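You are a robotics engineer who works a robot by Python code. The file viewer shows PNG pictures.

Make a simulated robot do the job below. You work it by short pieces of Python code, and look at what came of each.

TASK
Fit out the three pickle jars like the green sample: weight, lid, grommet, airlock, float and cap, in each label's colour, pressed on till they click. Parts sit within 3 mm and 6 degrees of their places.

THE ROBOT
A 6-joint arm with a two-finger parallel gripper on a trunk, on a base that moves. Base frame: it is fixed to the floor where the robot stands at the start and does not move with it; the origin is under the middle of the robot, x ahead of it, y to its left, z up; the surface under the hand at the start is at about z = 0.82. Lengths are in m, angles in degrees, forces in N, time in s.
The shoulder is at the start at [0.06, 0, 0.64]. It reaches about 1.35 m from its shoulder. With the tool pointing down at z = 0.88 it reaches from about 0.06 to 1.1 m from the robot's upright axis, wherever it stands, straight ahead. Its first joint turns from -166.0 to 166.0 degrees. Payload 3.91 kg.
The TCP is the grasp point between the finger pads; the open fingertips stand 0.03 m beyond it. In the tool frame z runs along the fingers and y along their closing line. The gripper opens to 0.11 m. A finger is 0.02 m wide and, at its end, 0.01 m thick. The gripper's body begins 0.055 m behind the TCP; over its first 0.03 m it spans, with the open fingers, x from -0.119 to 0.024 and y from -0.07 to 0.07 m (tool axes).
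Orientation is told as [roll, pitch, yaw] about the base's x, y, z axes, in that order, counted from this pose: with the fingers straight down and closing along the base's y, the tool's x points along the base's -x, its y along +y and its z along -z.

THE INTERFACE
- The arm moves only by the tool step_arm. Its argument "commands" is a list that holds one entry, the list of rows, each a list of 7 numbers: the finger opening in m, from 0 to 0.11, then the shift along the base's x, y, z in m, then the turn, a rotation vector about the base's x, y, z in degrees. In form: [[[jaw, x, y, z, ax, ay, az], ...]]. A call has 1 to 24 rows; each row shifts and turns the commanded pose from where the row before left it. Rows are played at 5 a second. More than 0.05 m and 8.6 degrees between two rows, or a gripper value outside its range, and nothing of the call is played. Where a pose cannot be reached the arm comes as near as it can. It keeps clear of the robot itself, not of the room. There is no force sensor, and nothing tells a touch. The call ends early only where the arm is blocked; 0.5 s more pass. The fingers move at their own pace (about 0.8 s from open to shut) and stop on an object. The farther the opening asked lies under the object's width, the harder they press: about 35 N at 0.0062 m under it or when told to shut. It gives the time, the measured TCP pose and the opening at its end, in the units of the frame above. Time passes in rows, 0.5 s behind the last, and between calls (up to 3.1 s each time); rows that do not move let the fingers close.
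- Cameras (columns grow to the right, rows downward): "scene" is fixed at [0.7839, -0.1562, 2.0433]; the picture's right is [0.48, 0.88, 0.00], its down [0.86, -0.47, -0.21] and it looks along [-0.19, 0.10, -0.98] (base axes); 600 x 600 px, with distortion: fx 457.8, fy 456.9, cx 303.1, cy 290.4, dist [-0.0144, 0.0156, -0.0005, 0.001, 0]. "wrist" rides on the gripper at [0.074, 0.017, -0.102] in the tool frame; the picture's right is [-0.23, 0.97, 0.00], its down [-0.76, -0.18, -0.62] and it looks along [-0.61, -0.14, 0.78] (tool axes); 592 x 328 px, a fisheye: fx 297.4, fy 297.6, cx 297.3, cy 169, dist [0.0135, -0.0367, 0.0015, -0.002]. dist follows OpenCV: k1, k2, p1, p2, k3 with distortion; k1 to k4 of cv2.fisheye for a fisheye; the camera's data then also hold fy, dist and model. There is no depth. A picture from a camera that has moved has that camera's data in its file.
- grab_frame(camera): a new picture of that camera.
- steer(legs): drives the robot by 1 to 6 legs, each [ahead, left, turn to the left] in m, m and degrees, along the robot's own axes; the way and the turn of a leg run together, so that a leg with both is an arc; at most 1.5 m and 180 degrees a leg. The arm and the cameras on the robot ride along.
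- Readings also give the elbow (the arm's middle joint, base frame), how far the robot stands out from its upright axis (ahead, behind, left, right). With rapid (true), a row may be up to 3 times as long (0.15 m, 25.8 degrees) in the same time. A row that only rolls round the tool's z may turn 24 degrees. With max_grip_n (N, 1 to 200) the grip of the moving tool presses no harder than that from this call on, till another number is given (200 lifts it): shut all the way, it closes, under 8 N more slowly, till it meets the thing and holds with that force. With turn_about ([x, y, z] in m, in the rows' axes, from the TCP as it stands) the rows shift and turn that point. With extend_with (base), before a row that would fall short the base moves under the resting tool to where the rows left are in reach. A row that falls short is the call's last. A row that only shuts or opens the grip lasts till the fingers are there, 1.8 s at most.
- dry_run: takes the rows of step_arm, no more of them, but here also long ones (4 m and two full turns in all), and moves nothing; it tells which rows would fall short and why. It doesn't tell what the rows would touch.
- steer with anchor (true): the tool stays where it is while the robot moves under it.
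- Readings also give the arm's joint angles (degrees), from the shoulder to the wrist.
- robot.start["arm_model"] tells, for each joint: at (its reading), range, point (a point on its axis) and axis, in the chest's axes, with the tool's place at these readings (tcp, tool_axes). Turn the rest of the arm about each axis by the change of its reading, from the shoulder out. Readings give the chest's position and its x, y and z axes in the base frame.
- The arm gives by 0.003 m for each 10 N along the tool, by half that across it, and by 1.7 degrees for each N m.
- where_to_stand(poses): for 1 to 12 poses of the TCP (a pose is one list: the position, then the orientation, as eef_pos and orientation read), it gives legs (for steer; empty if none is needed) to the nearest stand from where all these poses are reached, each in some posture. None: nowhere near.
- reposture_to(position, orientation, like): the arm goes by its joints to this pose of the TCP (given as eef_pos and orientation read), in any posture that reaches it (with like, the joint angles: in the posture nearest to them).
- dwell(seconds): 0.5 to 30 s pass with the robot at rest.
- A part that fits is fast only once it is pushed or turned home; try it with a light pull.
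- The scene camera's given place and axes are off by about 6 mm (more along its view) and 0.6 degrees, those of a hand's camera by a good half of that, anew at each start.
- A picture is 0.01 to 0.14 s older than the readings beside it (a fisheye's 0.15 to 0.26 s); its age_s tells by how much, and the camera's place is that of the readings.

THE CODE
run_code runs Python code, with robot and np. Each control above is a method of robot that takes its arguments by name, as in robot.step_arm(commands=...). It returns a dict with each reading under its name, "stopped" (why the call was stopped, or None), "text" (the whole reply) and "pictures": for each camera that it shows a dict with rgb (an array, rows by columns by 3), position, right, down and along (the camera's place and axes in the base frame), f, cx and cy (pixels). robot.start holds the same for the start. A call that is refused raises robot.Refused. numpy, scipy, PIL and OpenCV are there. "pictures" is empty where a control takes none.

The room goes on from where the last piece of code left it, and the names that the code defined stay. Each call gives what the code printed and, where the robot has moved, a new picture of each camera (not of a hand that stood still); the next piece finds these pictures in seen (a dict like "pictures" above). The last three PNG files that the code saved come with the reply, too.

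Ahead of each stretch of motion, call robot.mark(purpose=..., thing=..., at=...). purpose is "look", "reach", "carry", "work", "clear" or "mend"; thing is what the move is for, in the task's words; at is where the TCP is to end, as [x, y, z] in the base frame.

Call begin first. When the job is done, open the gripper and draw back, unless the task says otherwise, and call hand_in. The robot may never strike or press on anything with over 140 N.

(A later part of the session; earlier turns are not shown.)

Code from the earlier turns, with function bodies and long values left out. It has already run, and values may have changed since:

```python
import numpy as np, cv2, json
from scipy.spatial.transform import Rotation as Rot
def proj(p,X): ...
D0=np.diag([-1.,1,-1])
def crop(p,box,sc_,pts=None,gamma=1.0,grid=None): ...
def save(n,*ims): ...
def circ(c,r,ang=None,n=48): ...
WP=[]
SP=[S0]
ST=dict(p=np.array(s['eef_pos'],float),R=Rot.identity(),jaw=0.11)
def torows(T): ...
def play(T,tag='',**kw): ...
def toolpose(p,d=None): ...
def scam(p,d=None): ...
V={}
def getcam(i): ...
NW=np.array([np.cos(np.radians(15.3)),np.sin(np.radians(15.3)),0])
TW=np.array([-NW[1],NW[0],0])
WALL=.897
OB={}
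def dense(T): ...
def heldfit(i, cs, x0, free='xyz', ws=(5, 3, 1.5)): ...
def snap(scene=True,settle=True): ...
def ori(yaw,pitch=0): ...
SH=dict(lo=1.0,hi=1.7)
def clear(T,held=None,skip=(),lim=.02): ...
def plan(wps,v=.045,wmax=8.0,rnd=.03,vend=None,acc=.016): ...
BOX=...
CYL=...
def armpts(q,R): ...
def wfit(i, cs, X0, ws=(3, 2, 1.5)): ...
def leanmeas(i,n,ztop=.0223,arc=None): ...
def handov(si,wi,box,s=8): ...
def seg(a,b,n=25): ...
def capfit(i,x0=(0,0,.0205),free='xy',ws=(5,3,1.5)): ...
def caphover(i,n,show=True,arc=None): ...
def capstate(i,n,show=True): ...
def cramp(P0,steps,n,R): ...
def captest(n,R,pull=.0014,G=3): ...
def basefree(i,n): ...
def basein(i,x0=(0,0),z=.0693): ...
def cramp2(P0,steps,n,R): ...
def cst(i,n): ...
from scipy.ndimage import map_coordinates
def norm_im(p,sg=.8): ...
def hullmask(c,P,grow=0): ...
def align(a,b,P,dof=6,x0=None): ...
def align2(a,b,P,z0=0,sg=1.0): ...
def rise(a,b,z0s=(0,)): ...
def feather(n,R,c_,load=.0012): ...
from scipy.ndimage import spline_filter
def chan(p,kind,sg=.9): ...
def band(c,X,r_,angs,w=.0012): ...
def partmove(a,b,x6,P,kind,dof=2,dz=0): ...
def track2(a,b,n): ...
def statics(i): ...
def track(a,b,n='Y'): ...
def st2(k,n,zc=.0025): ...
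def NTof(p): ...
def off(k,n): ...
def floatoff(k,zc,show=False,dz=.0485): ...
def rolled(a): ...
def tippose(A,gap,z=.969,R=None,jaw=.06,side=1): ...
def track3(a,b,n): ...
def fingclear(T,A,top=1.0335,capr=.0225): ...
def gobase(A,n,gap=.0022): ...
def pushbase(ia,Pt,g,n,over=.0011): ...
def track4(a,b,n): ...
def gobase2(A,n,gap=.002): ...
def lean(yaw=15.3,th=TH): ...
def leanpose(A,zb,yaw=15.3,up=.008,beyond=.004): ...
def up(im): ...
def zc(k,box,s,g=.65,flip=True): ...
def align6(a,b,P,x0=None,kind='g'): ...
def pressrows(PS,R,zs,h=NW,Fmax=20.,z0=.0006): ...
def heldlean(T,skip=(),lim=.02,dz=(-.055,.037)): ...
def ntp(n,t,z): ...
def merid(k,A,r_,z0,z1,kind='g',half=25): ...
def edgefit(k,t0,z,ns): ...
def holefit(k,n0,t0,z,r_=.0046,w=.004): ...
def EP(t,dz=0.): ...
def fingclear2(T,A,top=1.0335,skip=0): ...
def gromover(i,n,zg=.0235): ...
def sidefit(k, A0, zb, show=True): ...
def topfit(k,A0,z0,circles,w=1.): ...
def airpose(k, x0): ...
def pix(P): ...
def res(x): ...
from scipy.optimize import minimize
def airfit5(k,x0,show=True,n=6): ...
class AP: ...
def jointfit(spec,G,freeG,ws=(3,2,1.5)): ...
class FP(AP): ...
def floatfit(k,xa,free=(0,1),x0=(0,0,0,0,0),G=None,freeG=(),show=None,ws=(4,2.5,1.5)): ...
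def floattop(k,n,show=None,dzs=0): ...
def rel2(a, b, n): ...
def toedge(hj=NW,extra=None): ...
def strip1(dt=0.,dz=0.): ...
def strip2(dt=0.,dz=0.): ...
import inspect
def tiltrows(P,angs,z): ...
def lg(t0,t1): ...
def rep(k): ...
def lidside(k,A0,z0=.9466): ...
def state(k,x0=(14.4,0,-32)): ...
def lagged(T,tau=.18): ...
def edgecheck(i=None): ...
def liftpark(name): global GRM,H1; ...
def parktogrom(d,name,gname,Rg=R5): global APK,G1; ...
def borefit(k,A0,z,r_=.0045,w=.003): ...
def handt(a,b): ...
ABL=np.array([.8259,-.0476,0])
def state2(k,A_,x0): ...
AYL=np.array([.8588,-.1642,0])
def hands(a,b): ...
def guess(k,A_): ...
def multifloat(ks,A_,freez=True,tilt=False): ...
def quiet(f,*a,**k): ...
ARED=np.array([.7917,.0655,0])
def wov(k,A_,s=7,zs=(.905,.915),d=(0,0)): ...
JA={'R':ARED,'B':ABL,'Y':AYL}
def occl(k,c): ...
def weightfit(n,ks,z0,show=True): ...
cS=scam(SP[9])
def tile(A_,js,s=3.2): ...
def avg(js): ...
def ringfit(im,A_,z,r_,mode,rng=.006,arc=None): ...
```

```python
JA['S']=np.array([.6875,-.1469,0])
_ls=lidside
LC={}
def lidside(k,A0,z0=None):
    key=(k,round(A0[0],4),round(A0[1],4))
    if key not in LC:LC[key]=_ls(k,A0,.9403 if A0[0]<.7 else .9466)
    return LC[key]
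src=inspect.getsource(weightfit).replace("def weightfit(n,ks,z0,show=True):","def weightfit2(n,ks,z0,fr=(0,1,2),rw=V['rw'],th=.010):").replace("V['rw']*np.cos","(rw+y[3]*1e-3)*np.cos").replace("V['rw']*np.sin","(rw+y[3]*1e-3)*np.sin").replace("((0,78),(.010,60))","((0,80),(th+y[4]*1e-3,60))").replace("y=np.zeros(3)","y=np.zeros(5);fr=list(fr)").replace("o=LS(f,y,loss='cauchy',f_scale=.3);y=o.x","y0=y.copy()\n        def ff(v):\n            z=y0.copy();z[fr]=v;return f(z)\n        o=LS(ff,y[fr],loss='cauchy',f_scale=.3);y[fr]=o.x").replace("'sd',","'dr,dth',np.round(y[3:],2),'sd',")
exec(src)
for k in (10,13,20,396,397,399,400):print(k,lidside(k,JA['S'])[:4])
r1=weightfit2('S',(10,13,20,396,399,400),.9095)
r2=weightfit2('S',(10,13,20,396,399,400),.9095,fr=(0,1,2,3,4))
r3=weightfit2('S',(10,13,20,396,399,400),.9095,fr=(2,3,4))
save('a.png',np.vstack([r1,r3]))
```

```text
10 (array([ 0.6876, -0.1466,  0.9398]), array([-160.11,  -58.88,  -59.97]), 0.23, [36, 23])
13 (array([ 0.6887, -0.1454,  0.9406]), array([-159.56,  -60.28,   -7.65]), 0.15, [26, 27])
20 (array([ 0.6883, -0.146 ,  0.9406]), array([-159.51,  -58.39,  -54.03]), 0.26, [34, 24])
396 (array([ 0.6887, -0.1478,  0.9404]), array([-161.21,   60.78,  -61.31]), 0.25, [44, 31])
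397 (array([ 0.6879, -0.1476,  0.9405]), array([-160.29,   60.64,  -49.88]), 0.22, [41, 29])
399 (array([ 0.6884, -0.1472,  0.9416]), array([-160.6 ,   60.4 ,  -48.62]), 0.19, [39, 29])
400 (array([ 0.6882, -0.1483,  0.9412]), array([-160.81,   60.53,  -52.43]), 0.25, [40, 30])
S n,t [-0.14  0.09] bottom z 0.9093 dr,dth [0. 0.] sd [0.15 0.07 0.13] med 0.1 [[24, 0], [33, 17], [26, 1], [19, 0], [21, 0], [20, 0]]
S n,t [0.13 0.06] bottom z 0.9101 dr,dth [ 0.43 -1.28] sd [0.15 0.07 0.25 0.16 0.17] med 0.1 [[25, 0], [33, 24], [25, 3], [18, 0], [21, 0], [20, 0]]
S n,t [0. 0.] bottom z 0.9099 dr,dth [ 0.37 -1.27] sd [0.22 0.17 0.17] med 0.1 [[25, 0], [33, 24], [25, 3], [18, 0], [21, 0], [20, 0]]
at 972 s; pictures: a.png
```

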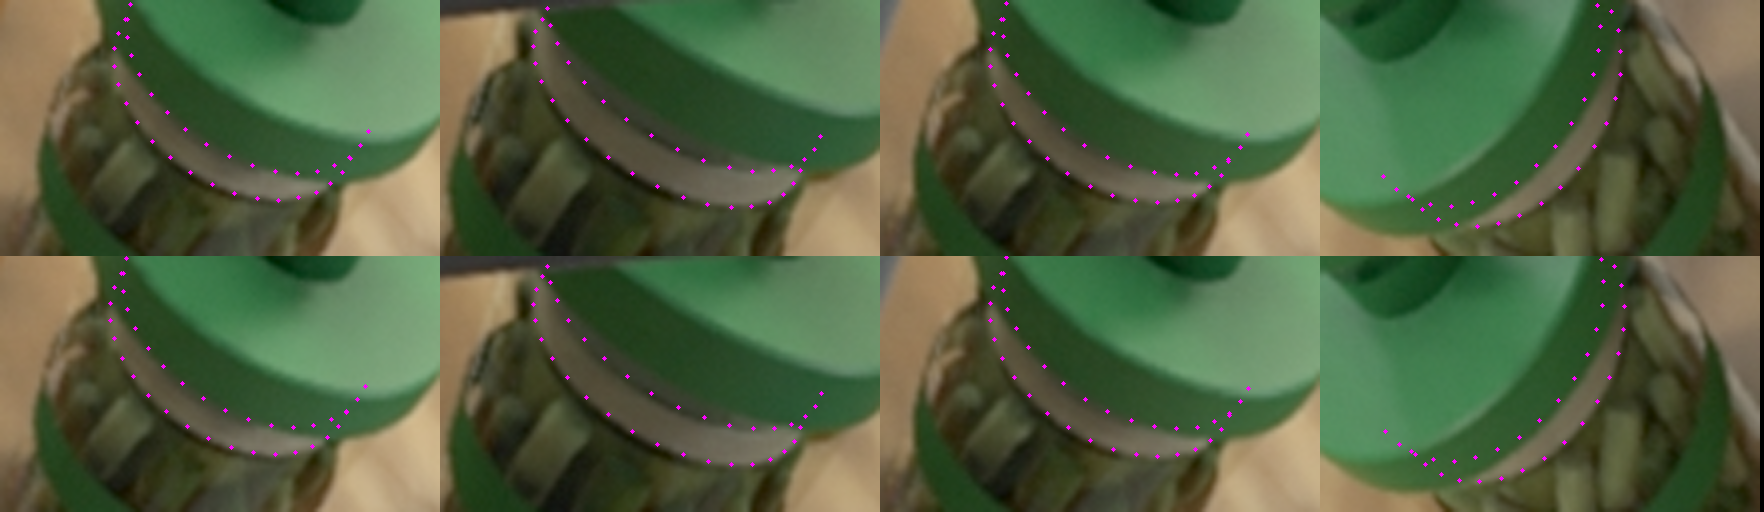

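```python
rows=[]
for n,sets in (('R',((415,407,385,409,403),(415,),(407,409,405))),('B',((415,349,407,352,346,385),(415,407,385),(349,352,346))),('Y',((415,381,349,354,383,352),(415,),(381,383,354),(349,352,346),(286,290,291)))):
    for j,ks in enumerate(sets):
        r_=weightfit2(n,ks,.9099,fr=(0,1),rw=.0328,th=.0088)
        if j==0:rows.append(r_);weightfit2(n,ks,.9099,fr=(0,1,2),rw=.0328,th=.0088)
save('a.png',np.vstack(rows))
```

```text
R n,t [-2.26 -0.46] bottom z 0.9099 dr,dth [0. 0.] sd [0.2  0.27] med 0.09 [[22, 0], [0, 0], [0, 0], [0, 0], [0, 0]]
R n,t [-1.58 -0.13] bottom z 0.9089 dr,dth [0. 0.] sd [5.47 2.6  7.55] med 0.08 [[22, 0], [0, 0], [0, 0], [0, 0], [0, 0]]
R n,t [-2.26 -0.46] bottom z 0.9099 dr,dth [0. 0.] sd [0.2  0.27] med 0.09 [[22, 0]]
Traceback (most recent call last):
  File "code444", line 4, in <module>
    r_=weightfit2(n,ks,.9099,fr=(0,1),rw=.0328,th=.0088)
numpy.linalg.LinAlgError: Singular matrix
at 972 s; pictures: none, as the robot has not moved
```

```python
SMP_=JA.pop('S')
rows=[]
for n,sets in (('R',((415,407,385,409,403),(407,409,405,385))),('B',((415,349,407,352,346,385),(349,352,346))),('Y',((415,381,349,354,383,352),(415,),(381,383,354),(349,352,346),(286,290,291)))):
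    for j,ks in enumerate(sets):
        try:
            r_=weightfit2(n,ks,.9099,fr=(0,1),rw=.0328,th=.0088)
            if j==0:rows.append(r_);weightfit2(n,ks,.9099,fr=(0,1,2),rw=.0328,th=.0088)
        except Exception as e:print(n,ks,e)
save('a.png',np.vstack(rows))
```

```text
R n,t [-1.97 -0.6 ] bottom z 0.9099 dr,dth [0. 0.] sd [0.14 0.16] med 0.4 [[22, 0], [22, 25], [22, 26], [21, 25], [7, 31]]
R n,t [-2.31 -1.42] bottom z 0.9105 dr,dth [0. 0.] sd [0.24 0.52 0.31] med 0.38 [[22, 0], [21, 24], [22, 25], [21, 24], [7, 31]]
R n,t [-1.92 -0.33] bottom z 0.9099 dr,dth [0. 0.] sd [0.14 0.19] med 0.4 [[22, 25], [21, 25], [22, 25], [22, 25]]
B n,t [0.91 0.59] bottom z 0.9099 dr,dth [0. 0.] sd [0.08 0.08] med 0.3 [[9, 0], [30, 22], [0, 0], [30, 21], [30, 19], [0, 0]]
B n,t [0.14 1.43] bottom z 0.911 dr,dth [0. 0.] sd [0.11 0.07 0.08] med 0.3 [[10, 0], [29, 22], [12, 1], [30, 21], [30, 18], [9, 0]]
B n,t [0.9 0.6] bottom z 0.9099 dr,dth [0. 0.] sd [0.08 0.08] med 0.32 [[30, 22], [30, 21], [30, 19]]
Y n,t [4.16 0.44] bottom z 0.9099 dr,dth [0. 0.] sd [0.12 0.08] med 0.32 [[12, 0], [29, 12], [18, 20], [28, 4], [29, 10], [18, 21]]
Y n,t [3.01 1.47] bottom z 0.9111 dr,dth [0. 0.] sd [0.18 0.18 0.18] med 0.2 [[12, 0], [29, 12], [18, 20], [27, 6], [29, 10], [18, 20]]
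Y n,t [4.03 0.1 ] bottom z 0.9099 dr,dth [0. 0.] sd [0.37 0.51] med 0.09 [[13, 0]]
Y n,t [3.89 0.53] bottom z 0.9099 dr,dth [0. 0.] sd [0.07 0.07] med 0.1 [[29, 12], [29, 10], [28, 6]]
Y n,t [ 4.61 -0.27] bottom z 0.9099 dr,dth [0. 0.] sd [0.12 0.23] med 0.2 [[18, 20], [18, 19], [18, 21]]
Y n,t [ 4.76 -0.19] bottom z 0.9099 dr,dth [0. 0.] sd [0.13 0.25] med 0.2 [[18, 19], [18, 20], [18, 20]]
at 972 s; pictures: a.png
```

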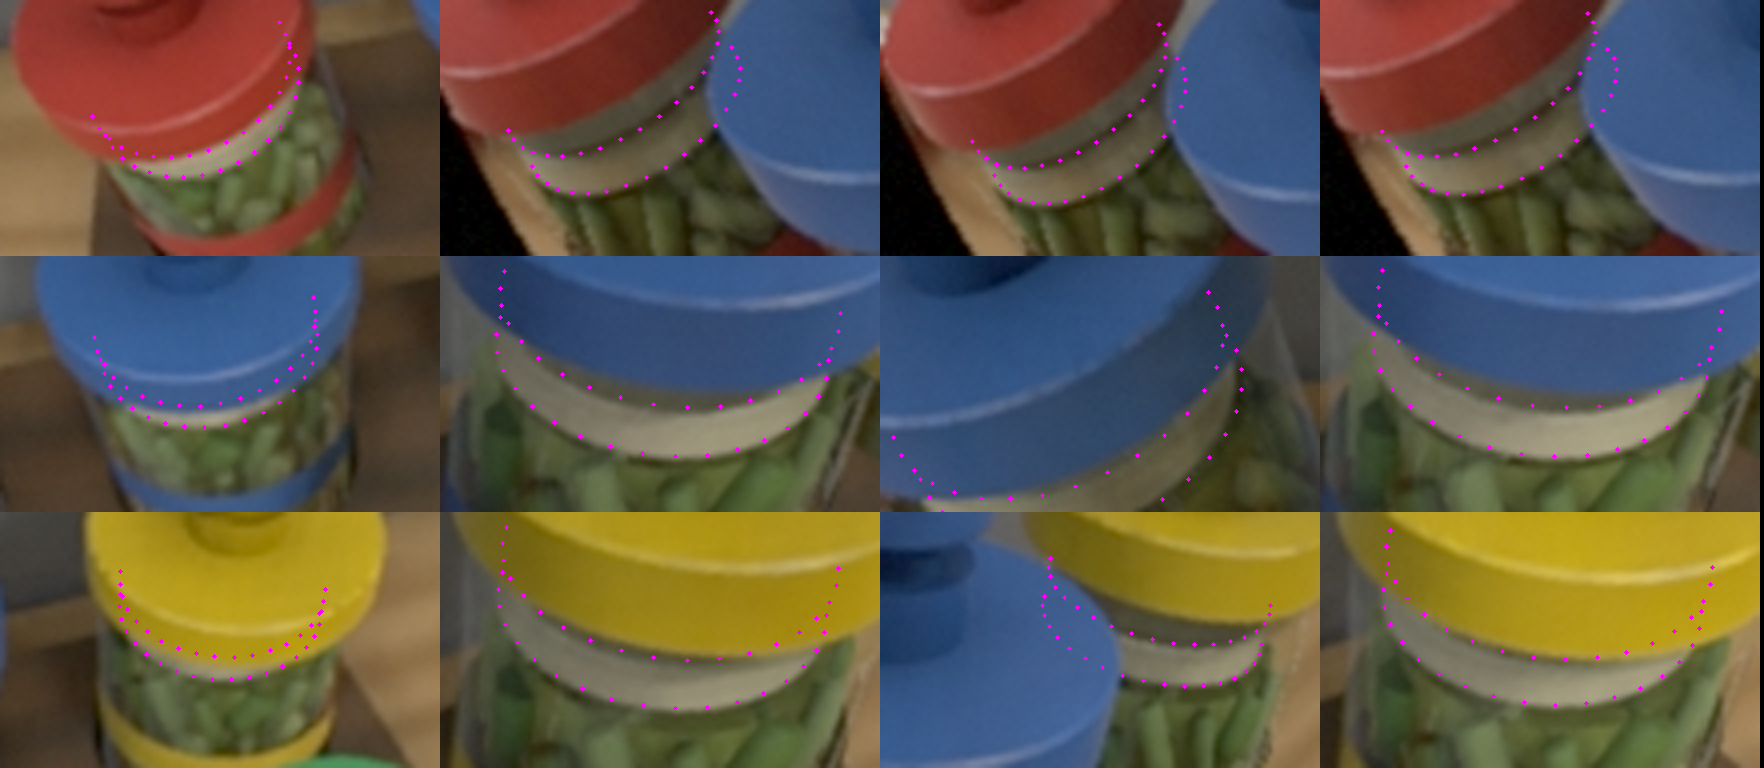

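```python
print(BOX,CYL,SH,WALL)
print(robot.start['arm_model']);print(ST['txt'])
def sidepose(yaw,th,short=.015,zc_=.908,A_=None):
    A_=AYL if A_ is None else A_
    R=ori(yaw,-th);z_=(R.as_matrix()@D0)[:,2];hz=np.hypot(*z_[:2])
    return np.r_[A_[:2],zc_]-z_*short/hz,R
for yw in (75,90,105.3,112):
    P_,R_=sidepose(yw,75);z_=(R_.as_matrix()@D0)[:,2]
    T=plan([(P_-z_*.09+[0,0,.14],ori((yw+15)/2+15,-55),.11),(P_-z_*.09,R_,.11),(P_,R_,.11)],v=.045,acc=.02)
    r=robot.dry_run(commands=[torows(T[:24])]);print(yw,len(T),r['text'][:600]);print([k for k in r.keys()])
    print('   ',clear([(P_,R_,.11),(P_-z_*.05,R_,.11),(P_-z_*.09,R_,.11)],lim=.04,skip=('jY','jYc')))
```

```text
{'shelf': (0.682, 0.897, 0.346, 1.0, 1.18, 1.4), 'shelfbr': (0.72, 0.897, 0.375, 0.4, 1.165, 1.19), 'shelfbw': (0.88, 0.897, 0.375, 0.4, 1.1, 1.19), 'plate': (0.511, 0.687, 0.284, 0.346, 0.94, 0.958), 'pinA': (0.525, 0.537, 0.309, 0.322, 0.95, 0.985), 'pinB': (0.66, 0.673, 0.309, 0.325, 0.95, 0.985), 'arm': (0.633, 0.666, 0.115, 0.3, 0.92, 0.98), 'rod': (0.54, 0.565, 0.13, 0.3, 0.88, 0.97), 'post': (0.578, 0.616, 0.3, 0.34, 0.82, 0.95), 'foot': (0.56, 0.635, 0.283, 0.358, 0.82, 0.835), 'crank': (0.62, 0.646, 0.463, 0.56, 0.82, 0.84), 'wtray': (0.46, 0.58, 0.36, 0.6, 0.82, 0.86), 'mtray': (0.72, 0.885, 0.19, 0.308, 0.82, 0.843), 'guard': (0.73, 0.87, 0.05, 0.21, 0.82, 0.905), 'wall': (0.897, 1.2, -2, 2, 0, 2), 'crankpin': (0.626, 0.64, 0.56, 0.585, 0.82, 0.857)} {'hopper': (0.714, 0.467, 0.024, 0.872), 'jam': (0.7055, 0.512, 0.025, 0.87), 'redh': (0.7086, 0.557, 0.012, 0.88), 'sieve': (0.8175, 0.425, 0.022, 0.975), 'auger': (0.818, 0.485, 0.022, 1.045)} {'lo': 1.18, 'hi': 1.4} 0.897
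{'at': [14.35, 4.41, 0.0, 82.37, 0.03, 93.09, -14.35], 'range': [[-164.0, 164.0], [-84.0, 118.0], [0.0, 0.0], [2.0, 147.0], [-164.0, 164.0], [-115.0, 115.0], [-172.0, 172.0]], 'point': [[-0.0016, 0.0003, -0.1493], [-0.0021, 0.0004, 0.0007], [0.0105, -0.0029, 0.1781], [0.0848, -0.022, 0.5885], [0.2515, -0.0647, 0.6451], [0.6113, -0.1567, 0.6672], [0.6117, -0.1568, 0.5972]], 'axis': [[0.0033, -0.0006, -1.0], [0.2479, 0.9688, 0.0002], [0.0, 0.0, 0.0], [0.2479, 0.9688, 0.0002], [0.9671, -0.2475, 0.0595], [0.2479, 0.9688, 0.0007], [0.0057, -0.0007, -1.0]], 'slides': [False, False, False, False, False, False, False], 'tcp': [0.6125, -0.1569, 0.4622], 'tool_axes': [[-1.0, 0.0001, -0.0057], [0.0001, 1.0, -0.0007], [0.0057, -0.0007, -1.0]]}
time_s: 971.9
eef_pos: [0.6978, -0.0932, 1.1164]
orientation: [0.1, -21.7, 15.4]
width: 0.0798
joint angles: [11.5, -1.8, 0.0, 88.8, 10.2, 73.6, -28.1]
elbow: [0.0881, -0.0042, 1.2297]
robot x, y, heading: [-0.0009, 0.0009, 0.1]
stands out: [0.797, 0.305, 0.305, 0.305]
chest position: [0.063, -0.0005, 0.6391]
chest axes: [[1.0, 0.0, -0.0029], [0.0, 1.0, 0.0004], [0.0029, -0.0004, 1.0]]
75 14 every row is in reach
['stopped', 'text', 'every row is in reach', 'pictures']
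    {('body', 'jam'): (0.0364, 0), ('cam', 'table'): (0.0265, 0), ('cam', 'jam'): (0.0357, 0), ('cam', 'rack6'): (0.0143, 1), ('cam', 'tray0'): (0.0346, 0), ('cam', 'rack5'): (0.0301, 2)}
90 15 every row is in reach
['stopped', 'text', 'every row is in reach', 'pictures']
    {('cam', 'table'): (0.0265, 0), ('cam', 'tray0'): (0.0314, 0), ('fingers', 'wall'): (0.0398, 0)}
105.3 17 would fall short: row 13, 14 (row 13: joint 5 at its end (1 is at the shoulder); short by 0.018 m and 5.0 degrees; no clear posture reaches the last pose from here; it does with the base 0.0 m ahead and -0.1 to the left; it does with the tool turned by [1.0, -4.0, -14.0] degrees about the base axes; with extend_with the robot looks for a place from which the rows are in reach)
['stopped', 'text', 'would fall short', 'pictures']
    {('cam', 'table'): (0.0265, 0), ('cam', 'tray0'): (0.03, 0), ('fingers', 'wall'): (0.037, 2)}
112 17 would fall short: row 12, 13, 14 (row 12: joint 5 at its end (1 is at the shoulder); short by 0.008 m and 3.0 degrees; no clear posture reaches the last pose from here; it does with the base 0.0 m ahead and -0.2 to the left; it does with the tool turned by [1.0, -4.0, -14.0] degrees about the base axes; with extend_with the robot looks for a place from which the rows are in reach)
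['stopped', 'text', 'would fall short', 'pictures']
    {('body', 'wall'): (0.0224, 2), ('cam', 'table'): (0.0265, 0), ('cam', 'tray0'): (0.03, 0), ('wrist', 'wall'): (0.015, 2), ('fingers', 'wall'): (0.0191, 2)}
at 972 s; pictures: scene, wrist
```

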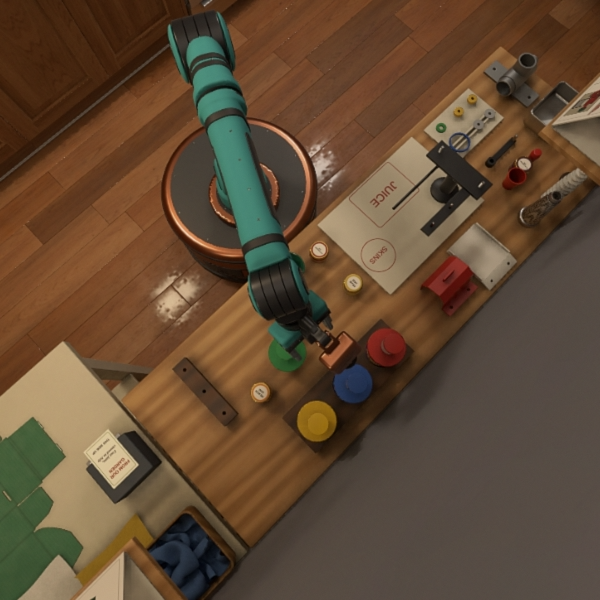

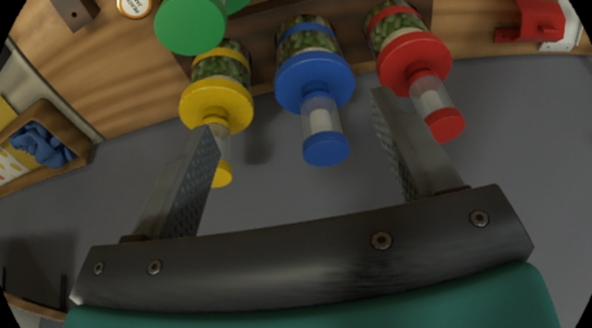

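```python
print(len(WP),len(SP))
from PIL import Image
Image.fromarray(cv2.resize(SP[-1]['rgb'],None,fx=1.6,fy=1.6,interpolation=cv2.INTER_CUBIC)).save('a.png')
Image.fromarray(cv2.resize(up(WP[-1]['rgb']),None,fx=2,fy=2,interpolation=cv2.INTER_CUBIC)).save('b.png')
```

```text
416 70
at 972 s; pictures: a.png, b.png
```

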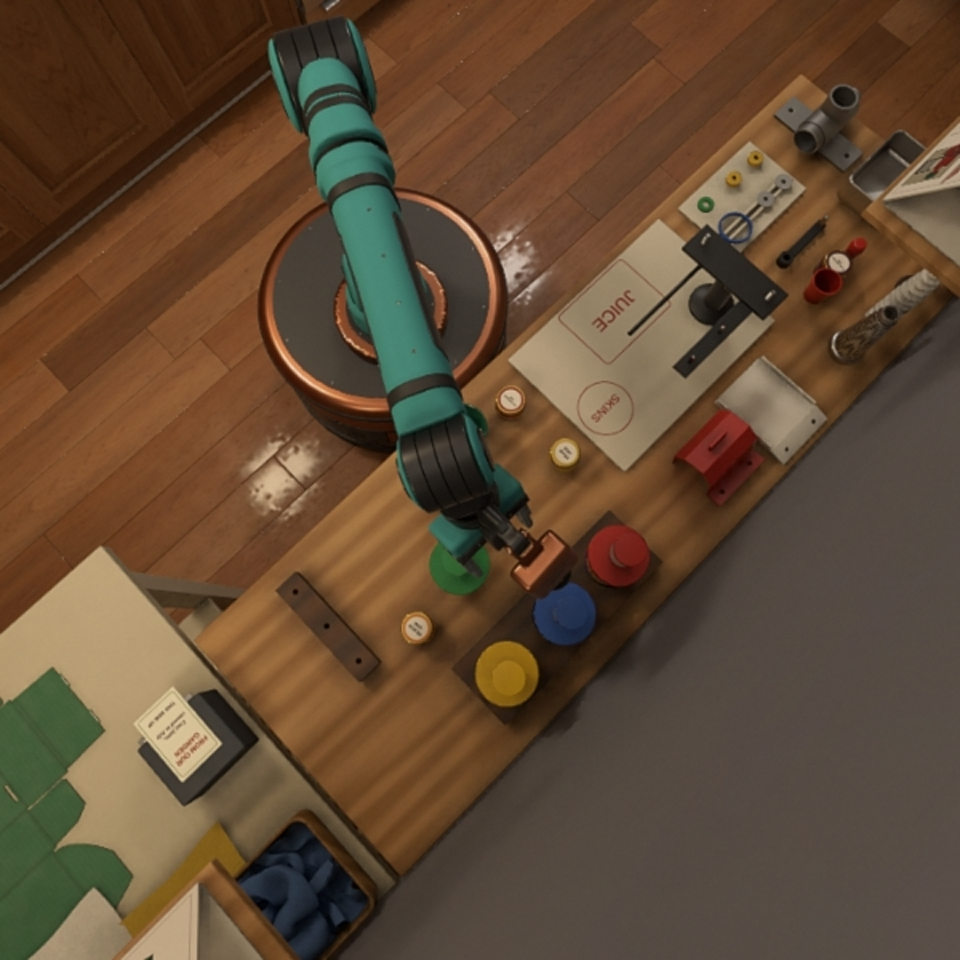

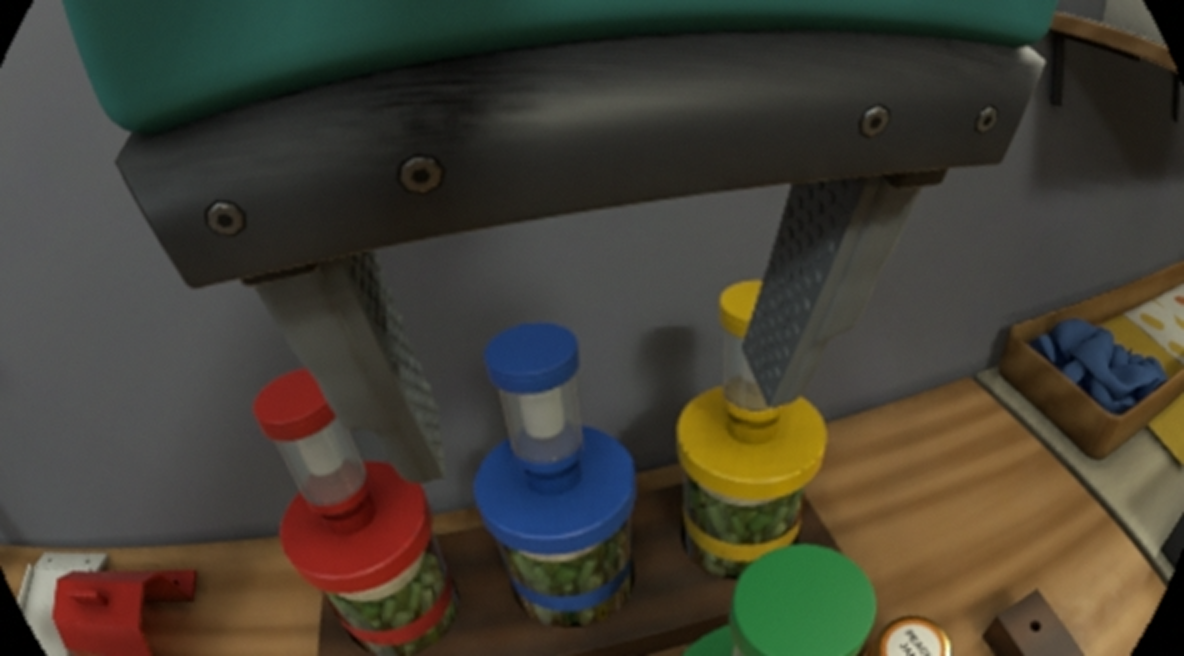

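```python
OB['aYj']=(.8588,-.1642,.0225,1.033)
PG,RG=sidepose(90,75);zG=(RG.as_matrix()@D0)[:,2]
print(PG,zG,SH)
pre=PG-zG*.085
for name,wps in {
 'A':[(pre+[-.03,-.02,.17],ori(67,-55),.11),(pre+[0,-.005,.05],ori(90,-72),.11),(pre,RG,.11)],
 'B':[(np.array([.78,-.23,1.115]),ori(55,-48),.10),(pre+[-.005,-.012,.09],ori(86,-70),.11),(pre,RG,.11)],
 }.items():
    T=plan(wps,v=.04,wmax=7,rnd=.05)
    print(name,len(T),clear(dense(T),lim=.035))
    w={}
    for k,(q,R,j) in enumerate(T):
        for hn,X in armpts(q,R).items():
            ds={'wall':WALL-(X@NW).max(),'table':X[:,2].min()-.82}
            for n,(x,y,r_,z) in OB.items():
                a=np.hypot(X[:,0]-x,X[:,1]-y)-r_;b=X[:,2]-z
                ds[n]=np.where((a>0)&(b>0),np.hypot(a,b),np.maximum(a,b)).min()
            ds['shelfR']=((X@TW)-(-.823+.45*(X[:,2]-1))).min()
            for n,d in ds.items():
                if d<.09 and d<w.get((hn,n),(9,))[0]:w[(hn,n)]=(round(float(d),3),k)
    print(w)
    r=robot.dry_run(commands=[torows(T)]);print(r['text'])
```

```text
[ 0.8588 -0.1792  0.912 ] [ 0.      0.9659 -0.2588] {'lo': 1.18, 'hi': 1.4}
A 16 {('hand', 'shelfR'): (0.0128, 21)}
{('housing', 'shelfR'): (0.031, 10), ('housing', 'basket0'): (0.077, 15)}
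every row is in reach
B 16 {('hand', 'shelfR'): (0.0273, 23)}
{('housing', 'shelfR'): (0.043, 12), ('housing', 'basket0'): (0.077, 15)}
every row is in reach
at 972 s; pictures: scene, wrist
```

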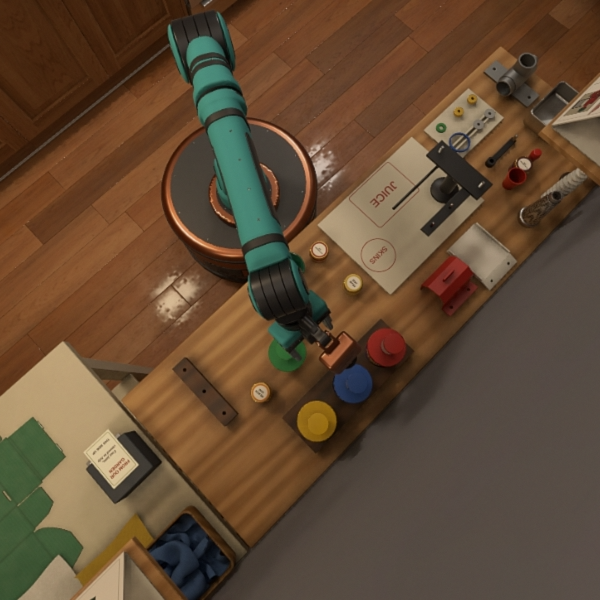

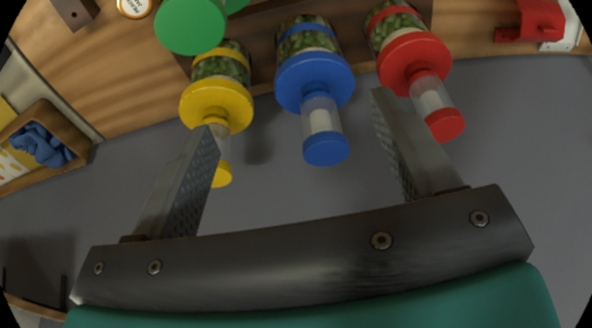

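```python
def armclear(T,lim=.07):
    w={}
    for k,(q,R,j) in enumerate(T):
        for hn,X in armpts(q,R).items():
            ds={'wall':WALL-(X@NW).max(),'table':X[:,2].min()-.82}
            for n,(x,y,r_,z) in OB.items():
                a=np.hypot(X[:,0]-x,X[:,1]-y)-r_;b=X[:,2]-z
                ds[n]=np.where((a>0)&(b>0),np.hypot(a,b),np.maximum(a,b)).min()
            dt=(X@TW)-(-.823+.45*(np.maximum(X[:,2],1.18)-1));dz=np.maximum(1.12-X[:,2],0);dn=np.maximum(.675-X@NW,0)
            ds['shelfR']=np.sqrt(np.maximum(dt,0)**2+dz**2+dn**2).min()
            for n,d in ds.items():
                if d<lim and d<w.get((hn,n),(9,))[0]:w[(hn,n)]=(round(float(d),3),k)
    return w
for name,wps in {
 'C':[(np.array([.775,-.235,1.11]),ori(42,-50),.10),(np.array([.835,-.275,1.0]),ori(72,-72),.11),(pre,RG,.11)],
 'D':[(np.array([.775,-.245,1.11]),ori(38,-52),.10),(np.array([.83,-.275,.985]),ori(68,-74),.11),(pre,RG,.11)],
 'E':[(np.array([.78,-.25,1.10]),ori(45,-52),.10),(np.array([.835,-.272,.975]),ori(74,-74),.11),(pre,RG,.11)],
 }.items():
    T=plan(wps,v=.04,wmax=7,rnd=.05)
    print(name,len(T),clear(dense(T),lim=.045),armclear(T,.1))
    r=robot.dry_run(commands=[torows(T)]);print(r['text'])
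```

```text
C 16 {('fingers', 'jY'): (0.0412, 31)} {('housing', 'shelfR'): (0.065, 12), ('housing', 'box2'): (0.09, 14), ('housing', 'basket0'): (0.077, 15)}
every row is in reach
D 16 {('cam', 'rack6'): (0.0447, 27), ('fingers', 'jY'): (0.0412, 31)} {('housing', 'shelfR'): (0.079, 13), ('housing', 'box2'): (0.084, 13), ('housing', 'basket0'): (0.077, 15)}
every row is in reach
E 16 {('fingers', 'jY'): (0.0412, 31)} {('housing', 'shelfR'): (0.077, 13), ('housing', 'box2'): (0.085, 13), ('housing', 'basket0'): (0.077, 15)}
every row is in reach
at 972 s; pictures: scene, wrist
```

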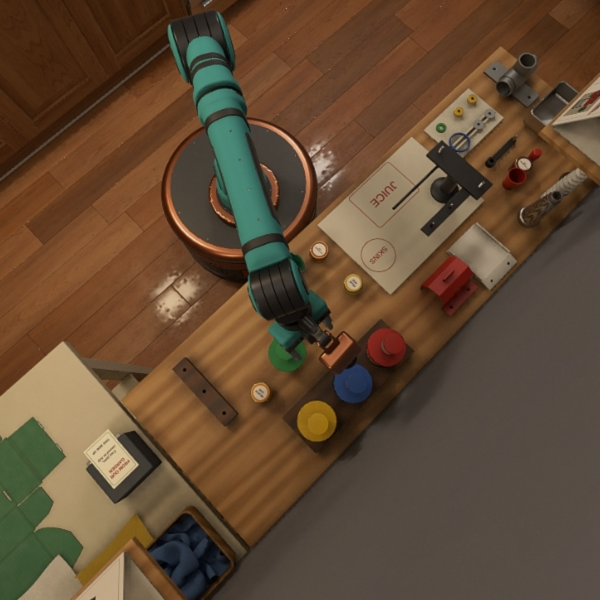

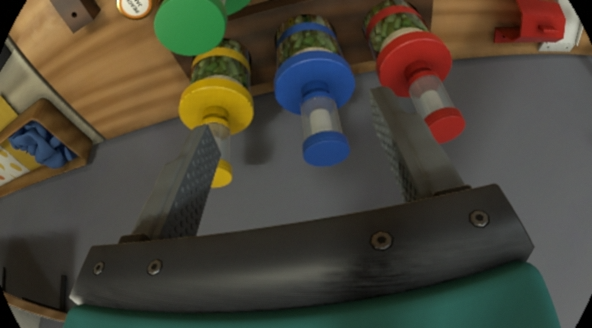

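```python
pre2=pre+[0,0,.016]
T=plan([(np.array([.78,-.25,1.10]),ori(45,-52),.10),(np.array([.835,-.272,.99]),ori(74,-74),.11),(pre2,RG,.11)],v=.035,wmax=6.5,rnd=.05)
print(len(T),clear(dense(T),lim=.04),armclear(T,.07))
robot.mark(purpose='mend',thing='yellow jar, to centre its weight',at=[float(x) for x in pre2])
r=play(T,'toYside')
kS=snap(True,.6) if False else snap()
Image.fromarray(cv2.resize(up(WP[kS]['rgb']),None,fx=2,fy=2,interpolation=cv2.INTER_CUBIC)).save('b.png')
```

```text
16 {} {('housing', 'shelfR'): (0.064, 13)}
[415] toYside t=975.4 rows=16 pos=[ 0.8541 -0.2622  0.9496] dev_mm=[-4.7 -0.9 -0.4] ori=[  0.  -74.7  89.9] w=0.1089 j=[30.2, 34.2, 0.0, 70.5, 65.5, 113.4, -114.4] 
pic 416 s70 tool=[ 0.8538 -0.2624  0.9505] dev_mm=[-5.  -1.1  0.4] rot=[-0.42 -0.05 -0.16] w=0.1089
at 976 s; pictures: scene, wrist, b.png
```

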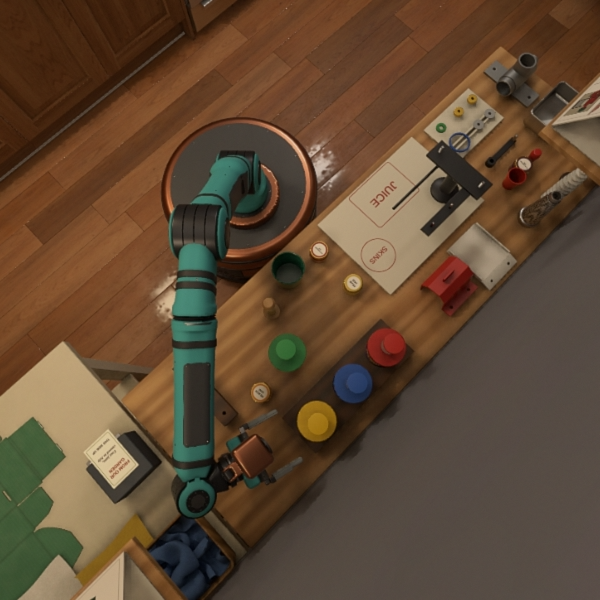

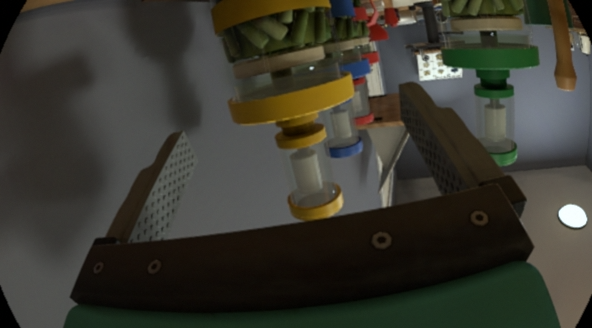

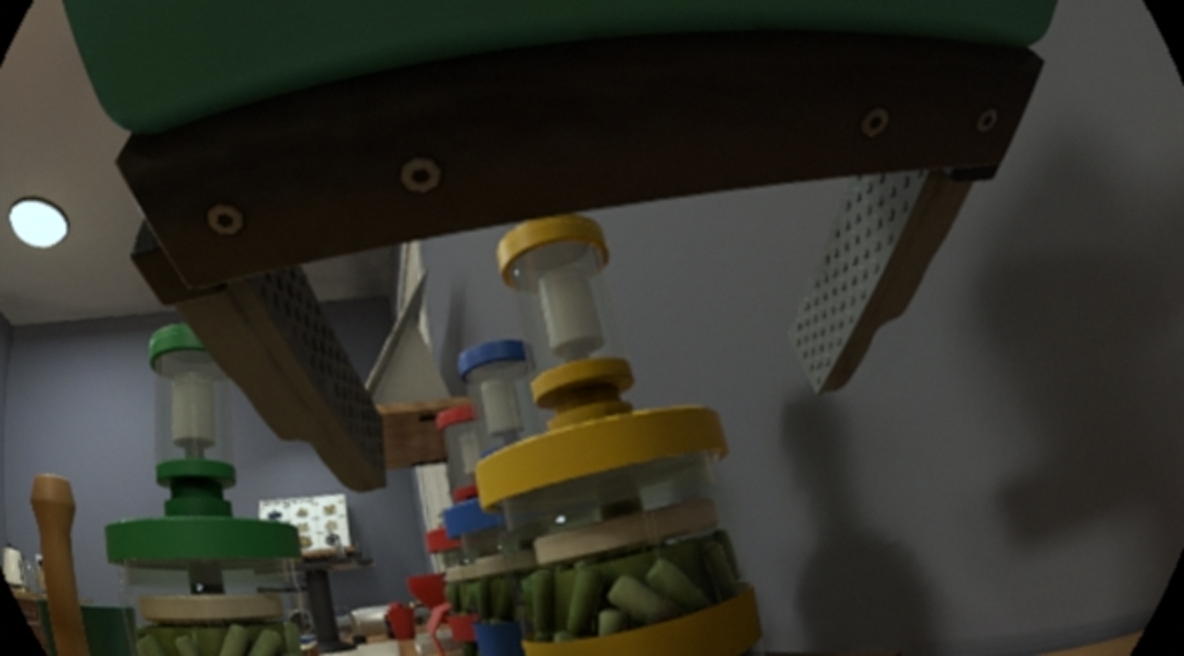

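```python
def rect(k,A_,z0,z1,hw=.055,res=.000125,g=.6,c=None,img=None):
    c=getcam(k) if c is None else c
    d=np.r_[A_[:2]-c['position'][:2],0];d/=np.linalg.norm(d);s=np.cross(d,[0,0,1.])
    xs=np.arange(-hw,hw,res);zs=np.arange(z1,z0,-res)
    X=np.r_[A_[:2],0]+xs[None,:,None]*s+zs[:,None,None]*np.array([0,0,1.])
    uv=proj(c,X.reshape(-1,3)).reshape(len(zs),len(xs),2).astype(np.float32)
    im=(WP[k]['rgb'] if img is None else img).astype(np.float32)/255
    o=cv2.remap(im,uv[...,0],uv[...,1],cv2.INTER_CUBIC)
    return (np.clip(o,0,1)**g*255).astype(np.uint8),xs,zs,s,np.linalg.norm(A_[:2]-c['position'][:2])
print(getcam(kS)['position'])
L=lidside(kS,AYL);print(L[:4])
im,xs,zs,s_,D_=rect(kS,L[0],.885,.965);print(s_,D_)
im=im.copy()
for x in np.arange(-.05,.0501,.005):
    u=int((x+.055)/.000125);cv2.line(im,(u,0),(u,14 if round(x*1000)%10==0 else 7),(255,0,0),1)
Image.fromarray(im).save('a.png')
ASM=np.array([.6875,-.1469])
im2=rect(kS,ASM,.885,.965)[0];Image.fromarray(im2).save('b.png')
```

```text
[ 0.8338 -0.3753  0.9091]
(array([ 0.8585, -0.1625,  0.946 ]), array([30.94, 95.11, -4.42]), 0.22, [23, 31])
[ 0.9933 -0.1157  0.    ] 0.21423629523928267
at 976 s; pictures: a.png, b.png
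```

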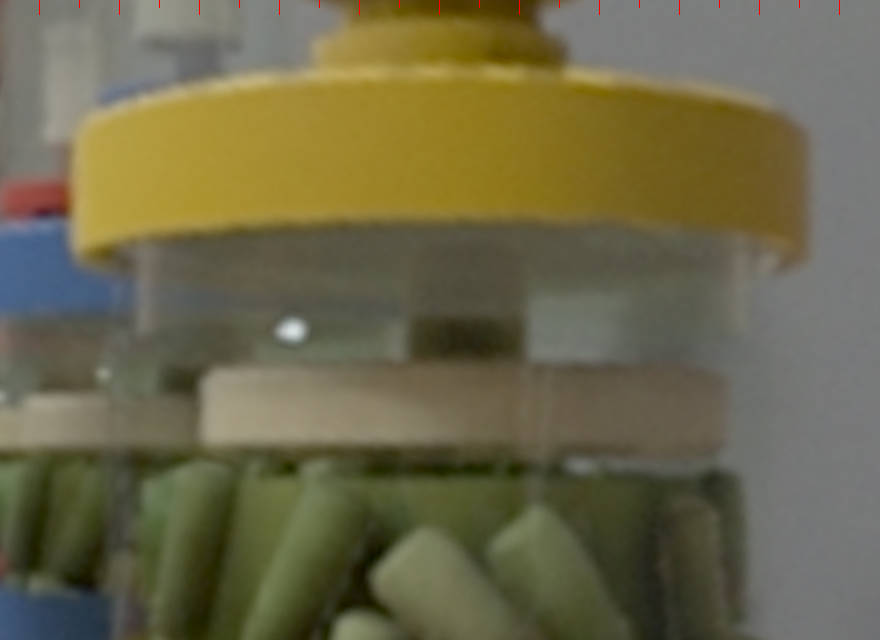

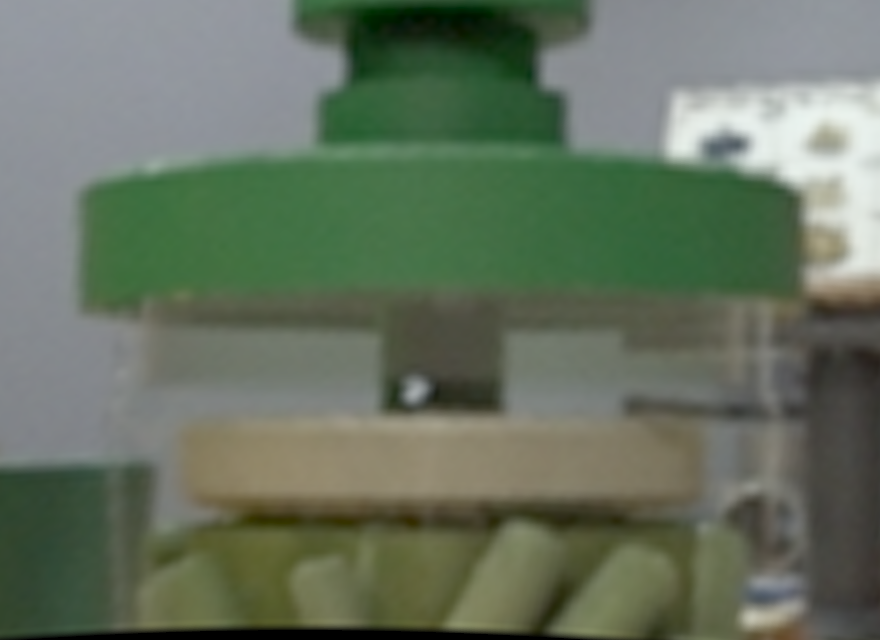

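```python
JAX=L[0].copy()
offS=np.array([-.005,-.0011,.0004])
PGa,_=sidepose(90,75,A_=JAX,zc_=.9065)
PGc=PGa-offS
T=plan([(PGc-zG*.045,RG,.11),(PGc,RG,.11)],v=.022,rnd=.03,acc=.008,vend=.005)
print(PGc,len(T))
Ta=[(q+offS,R,j) for q,R,j in dense(T)]
print(clear(Ta,lim=.03),armclear(Ta,.07))
robot.mark(purpose='mend',thing='yellow jar, to centre its weight',at=[float(x) for x in PGc])
r=play(T,'atYside')
kG=snap()
Image.fromarray(cv2.resize(up(WP[kG]['rgb']),None,fx=2,fy=2,interpolation=cv2.INTER_CUBIC)).save('b.png')
```

```text
[ 0.8635 -0.1764  0.9101] 7
{('fingers', 'jY'): (0.0099, 9), ('bracket', 'aYj'): (0.0149, 13), ('cam', 'table'): (0.025, 13), ('body', 'jY'): (0.0159, 13), ('bracket', 'jY'): (0.0161, 13), ('cam', 'tray0'): (0.0293, 13)} {('fore', 'smptop'): (0.068, 13)}
[416] atYside t=977.8 rows=7 pos=[ 0.858  -0.1771  0.9117] dev_mm=[-5.5 -0.7  1.6] ori=[  0.4 -74.8  89.6] w=0.1089 j=[25.2, 31.6, 0.0, 79.1, 65.9, 106.8, -118.0] 
pic 417 s71 tool=[ 0.8582 -0.1768  0.9126] dev_mm=[-5.3 -0.5  2.4] rot=[-0.27  0.14 -0.07] w=0.1089
at 978 s; pictures: scene, wrist, b.png
```

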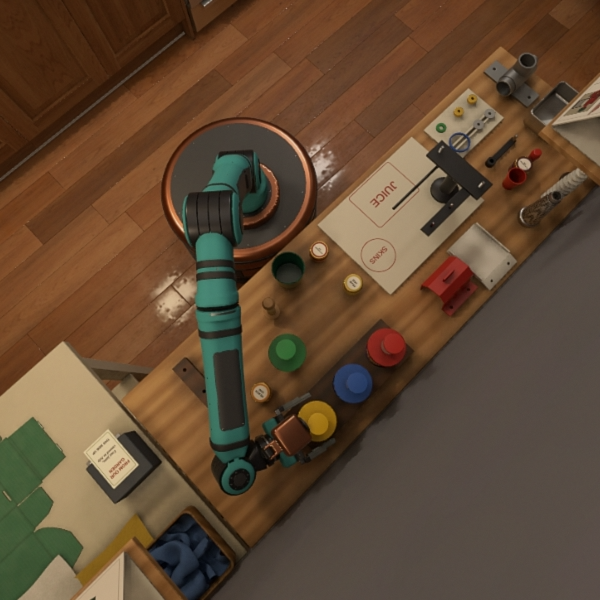

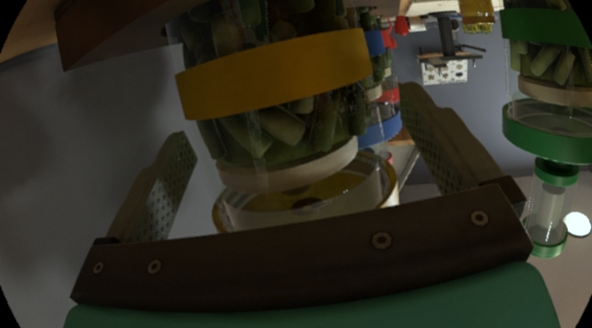

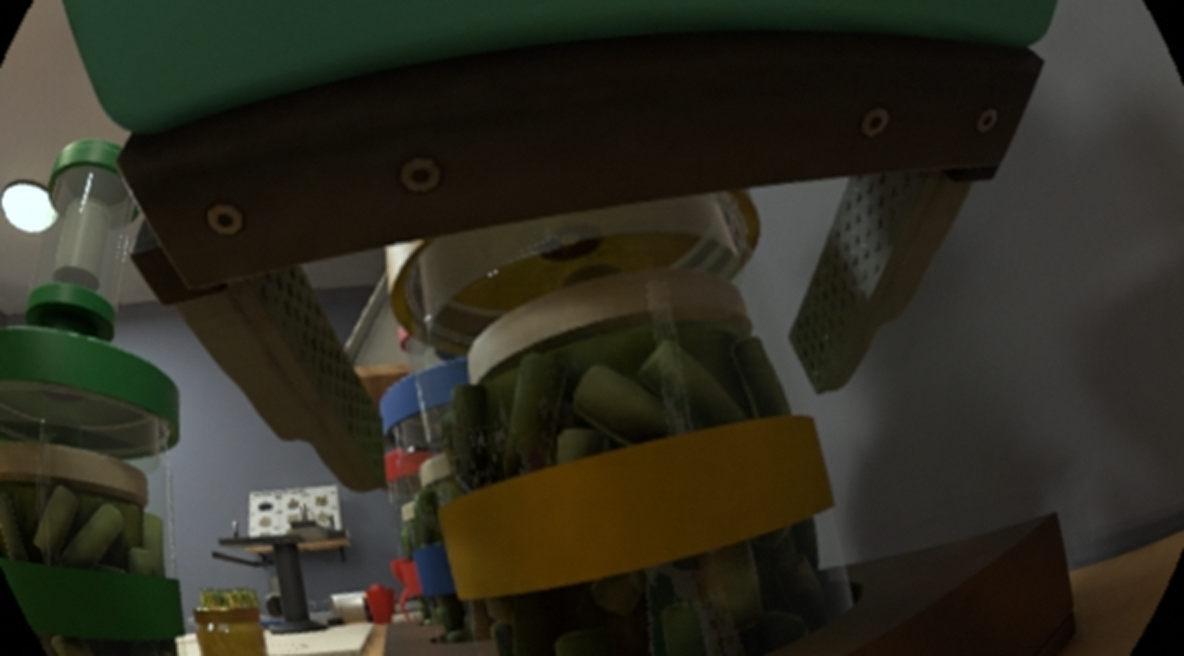

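```python
im,xs,zs,s_,D_=rect(kG,JAX,.84,.96,hw=.06,res=.000135,g=.5);print(s_,D_)
im=im.copy()
for x in np.arange(-.055,.0551,.005):
    u=int((x+.06)/.000135);cv2.line(im,(u,0),(u,14 if round(x*1000)%10==0 else 7),(255,0,0),1)
c=getcam(kG);d_=np.r_[JAX[:2]-c['position'][:2],0];d_/=np.linalg.norm(d_)
def onrect(X,c=c,A_=JAX,z1=.96,hw=.06,res=.000135):
    C=c['position'];d=np.r_[A_[:2]-C[:2],0];D=np.linalg.norm(d);d/=D;s=np.cross(d,[0,0,1.])
    V_=X-C;Y=C+V_*(D/(V_@d))[:,None]
    return np.c_[((Y-np.r_[A_[:2],0])@s+hw)/res,(z1-Y[:,2])/res]
an=np.radians(np.arange(0,360,6.))
for ctr,r_,z_,col in [(JAX[:2],.0448,.9317,(255,0,255)),(JAX[:2],.0413,.880,(0,255,255)),(JAX[:2]+NW[:2]*.0033+TW[:2]*.0005,.0328,.919,(255,255,0))]:
    for x,y in onrect(np.c_[ctr[0]+r_*np.cos(an),ctr[1]+r_*np.sin(an),np.full(len(an),z_)]):cv2.circle(im,(int(x),int(y)),2,col,-1)
Image.fromarray(im).save('a.png')
# lift and tilt
def tiltpose(th,dz=.07,dn=0.,axdeg=110.,dirshift=0):
    ax=np.array([np.cos(np.radians(axdeg)),np.sin(np.radians(axdeg)),0]);u=np.cross(ax,[0,0,1.])  # u: toward wall
    Rr=Rot.from_rotvec(-ax*th,degrees=True);piv=PGc+zG*.015/np.hypot(*zG[:2])+[0,0,.005]
    return piv+Rr.apply(PGc-piv)+[0,0,dz]+u*dn,Rr*RG
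for th in(20,35,45,-35):
    p_,R_=tiltpose(th,.08,-.01 if th>0 else -.03);print(th,'top goes',np.round(NTof((R_*RG.inv()).apply([0,0,1.])),2))
    T=plan([(PGc+[0,0,.05],RG,.11),(p_,R_,.11)],v=.03)
    Ta=[(q+offS,R,.0826) for q,R,j in dense(T)]
    print(clear(Ta,lim=.03,skip=('jY','aYj','jYc')),armclear(Ta,.06))
    print(robot.dry_run(commands=[torows(T)])['text'])
```

```text
[ 0.9875 -0.1578  0.    ] 0.1288245737334239
20 top goes [-0.34 -0.03]
{} {}
every row is in reach
35 top goes [-0.57 -0.05]
{} {}
every row is in reach
45 top goes [-0.7  -0.06]
{} {}
would fall short: row 7, 8 (row 7: the arm would meet the robot's body; short by 0.002 m and 3.0 degrees; no clear posture reaches the last pose from here; it does with the base -0.1 m ahead and 0.0 to the left; it does with the tool turned by [10.0, 0.0, -11.0] degrees about the base axes; with extend_with the robot looks for a place from which the rows are in reach)
-35 top goes [0.57 0.05]
{} {}
would fall short: row 6, 7 (row 6: joint 5 at its end (1 is at the shoulder); short by 0.005 m and 3.0 degrees; no clear posture reaches the last pose from here; it does with the base -0.071 m ahead and -0.071 to the left; it does with the tool turned by [-8.0, -7.0, -11.0] degrees about the base axes; with extend_with the robot looks for a place from which the rows are in reach)
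at 978 s; pictures: scene, wrist, a.png
```

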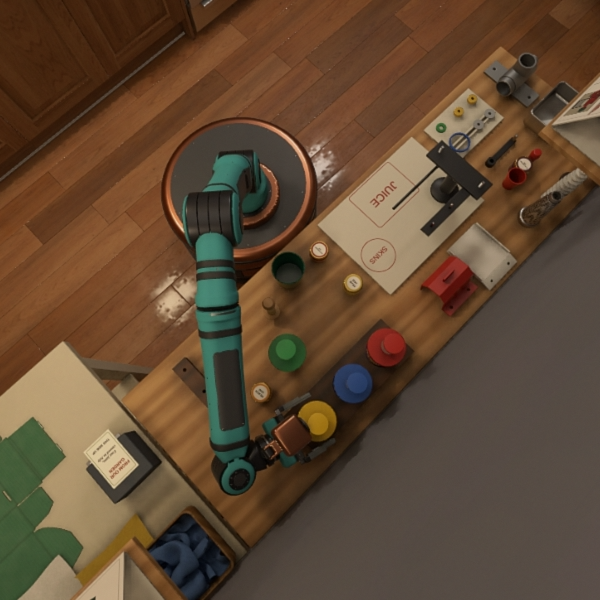

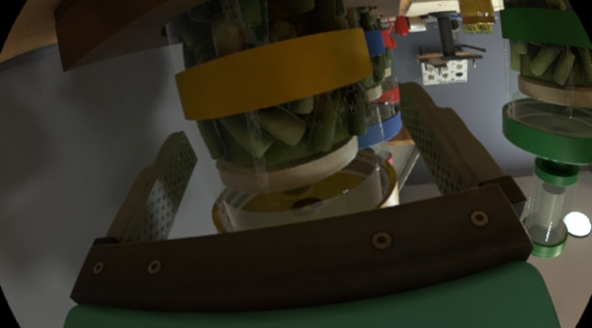

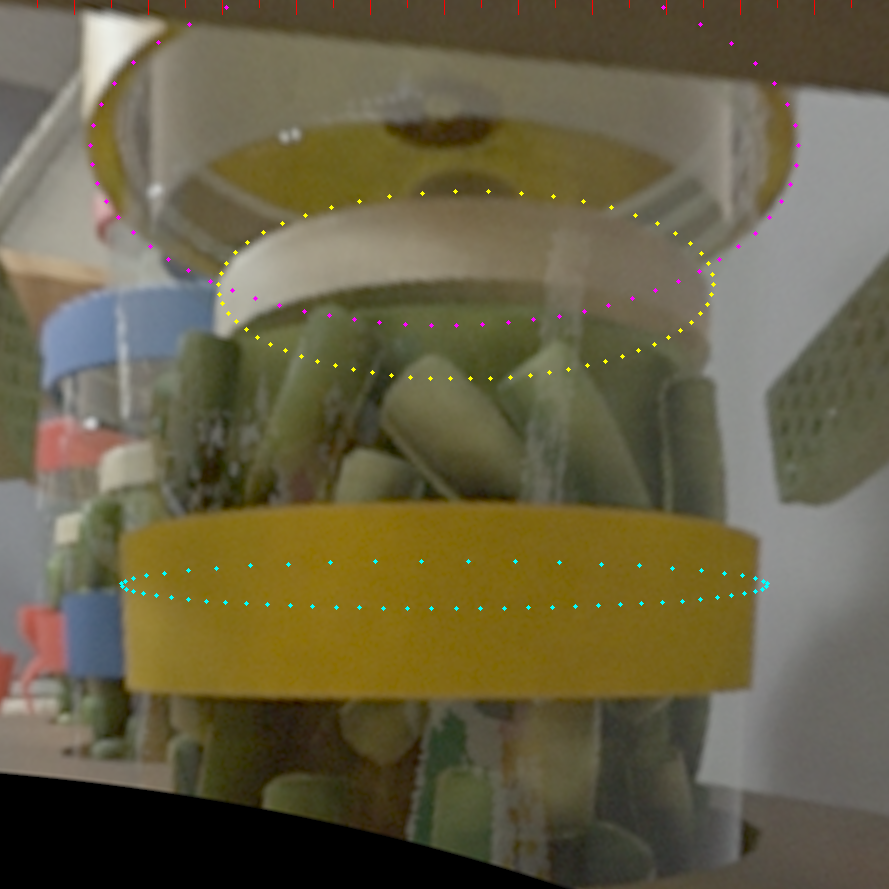

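```python
robot.mark(purpose='mend',thing='yellow jar, to centre its weight',at=[float(x) for x in PGc])
r=play([(PGc,RG,.070)],'gripYjar',max_grip_n=30)
kH=snap()
def rectT(k,kref,**kw):
    # rectify picture k with the camera of kref (jar rides with the hand)
    return rect(kref,JAX,.84,.96,hw=.06,res=.000135,g=.5,img=WP[k]['rgb'])[0]
Image.fromarray(rectT(kH,kG)).save('a.png')
```

```text
[417] gripYjar t=979.2 rows=1 pos=[ 0.8594 -0.177   0.9114] dev_mm=[-4.1 -0.6  1.3] ori=[  0.6 -74.9  89.3] w=0.0823 j=[25.2, 31.6, 0.0, 79.2, 65.9, 106.8, -117.9] 
pic 418 s72 tool=[ 0.8594 -0.1767  0.9123] dev_mm=[-4.1 -0.3  2.1] rot=[-0.05  0.17 -0.11] w=0.0822
at 980 s; pictures: scene, wrist, a.png
```

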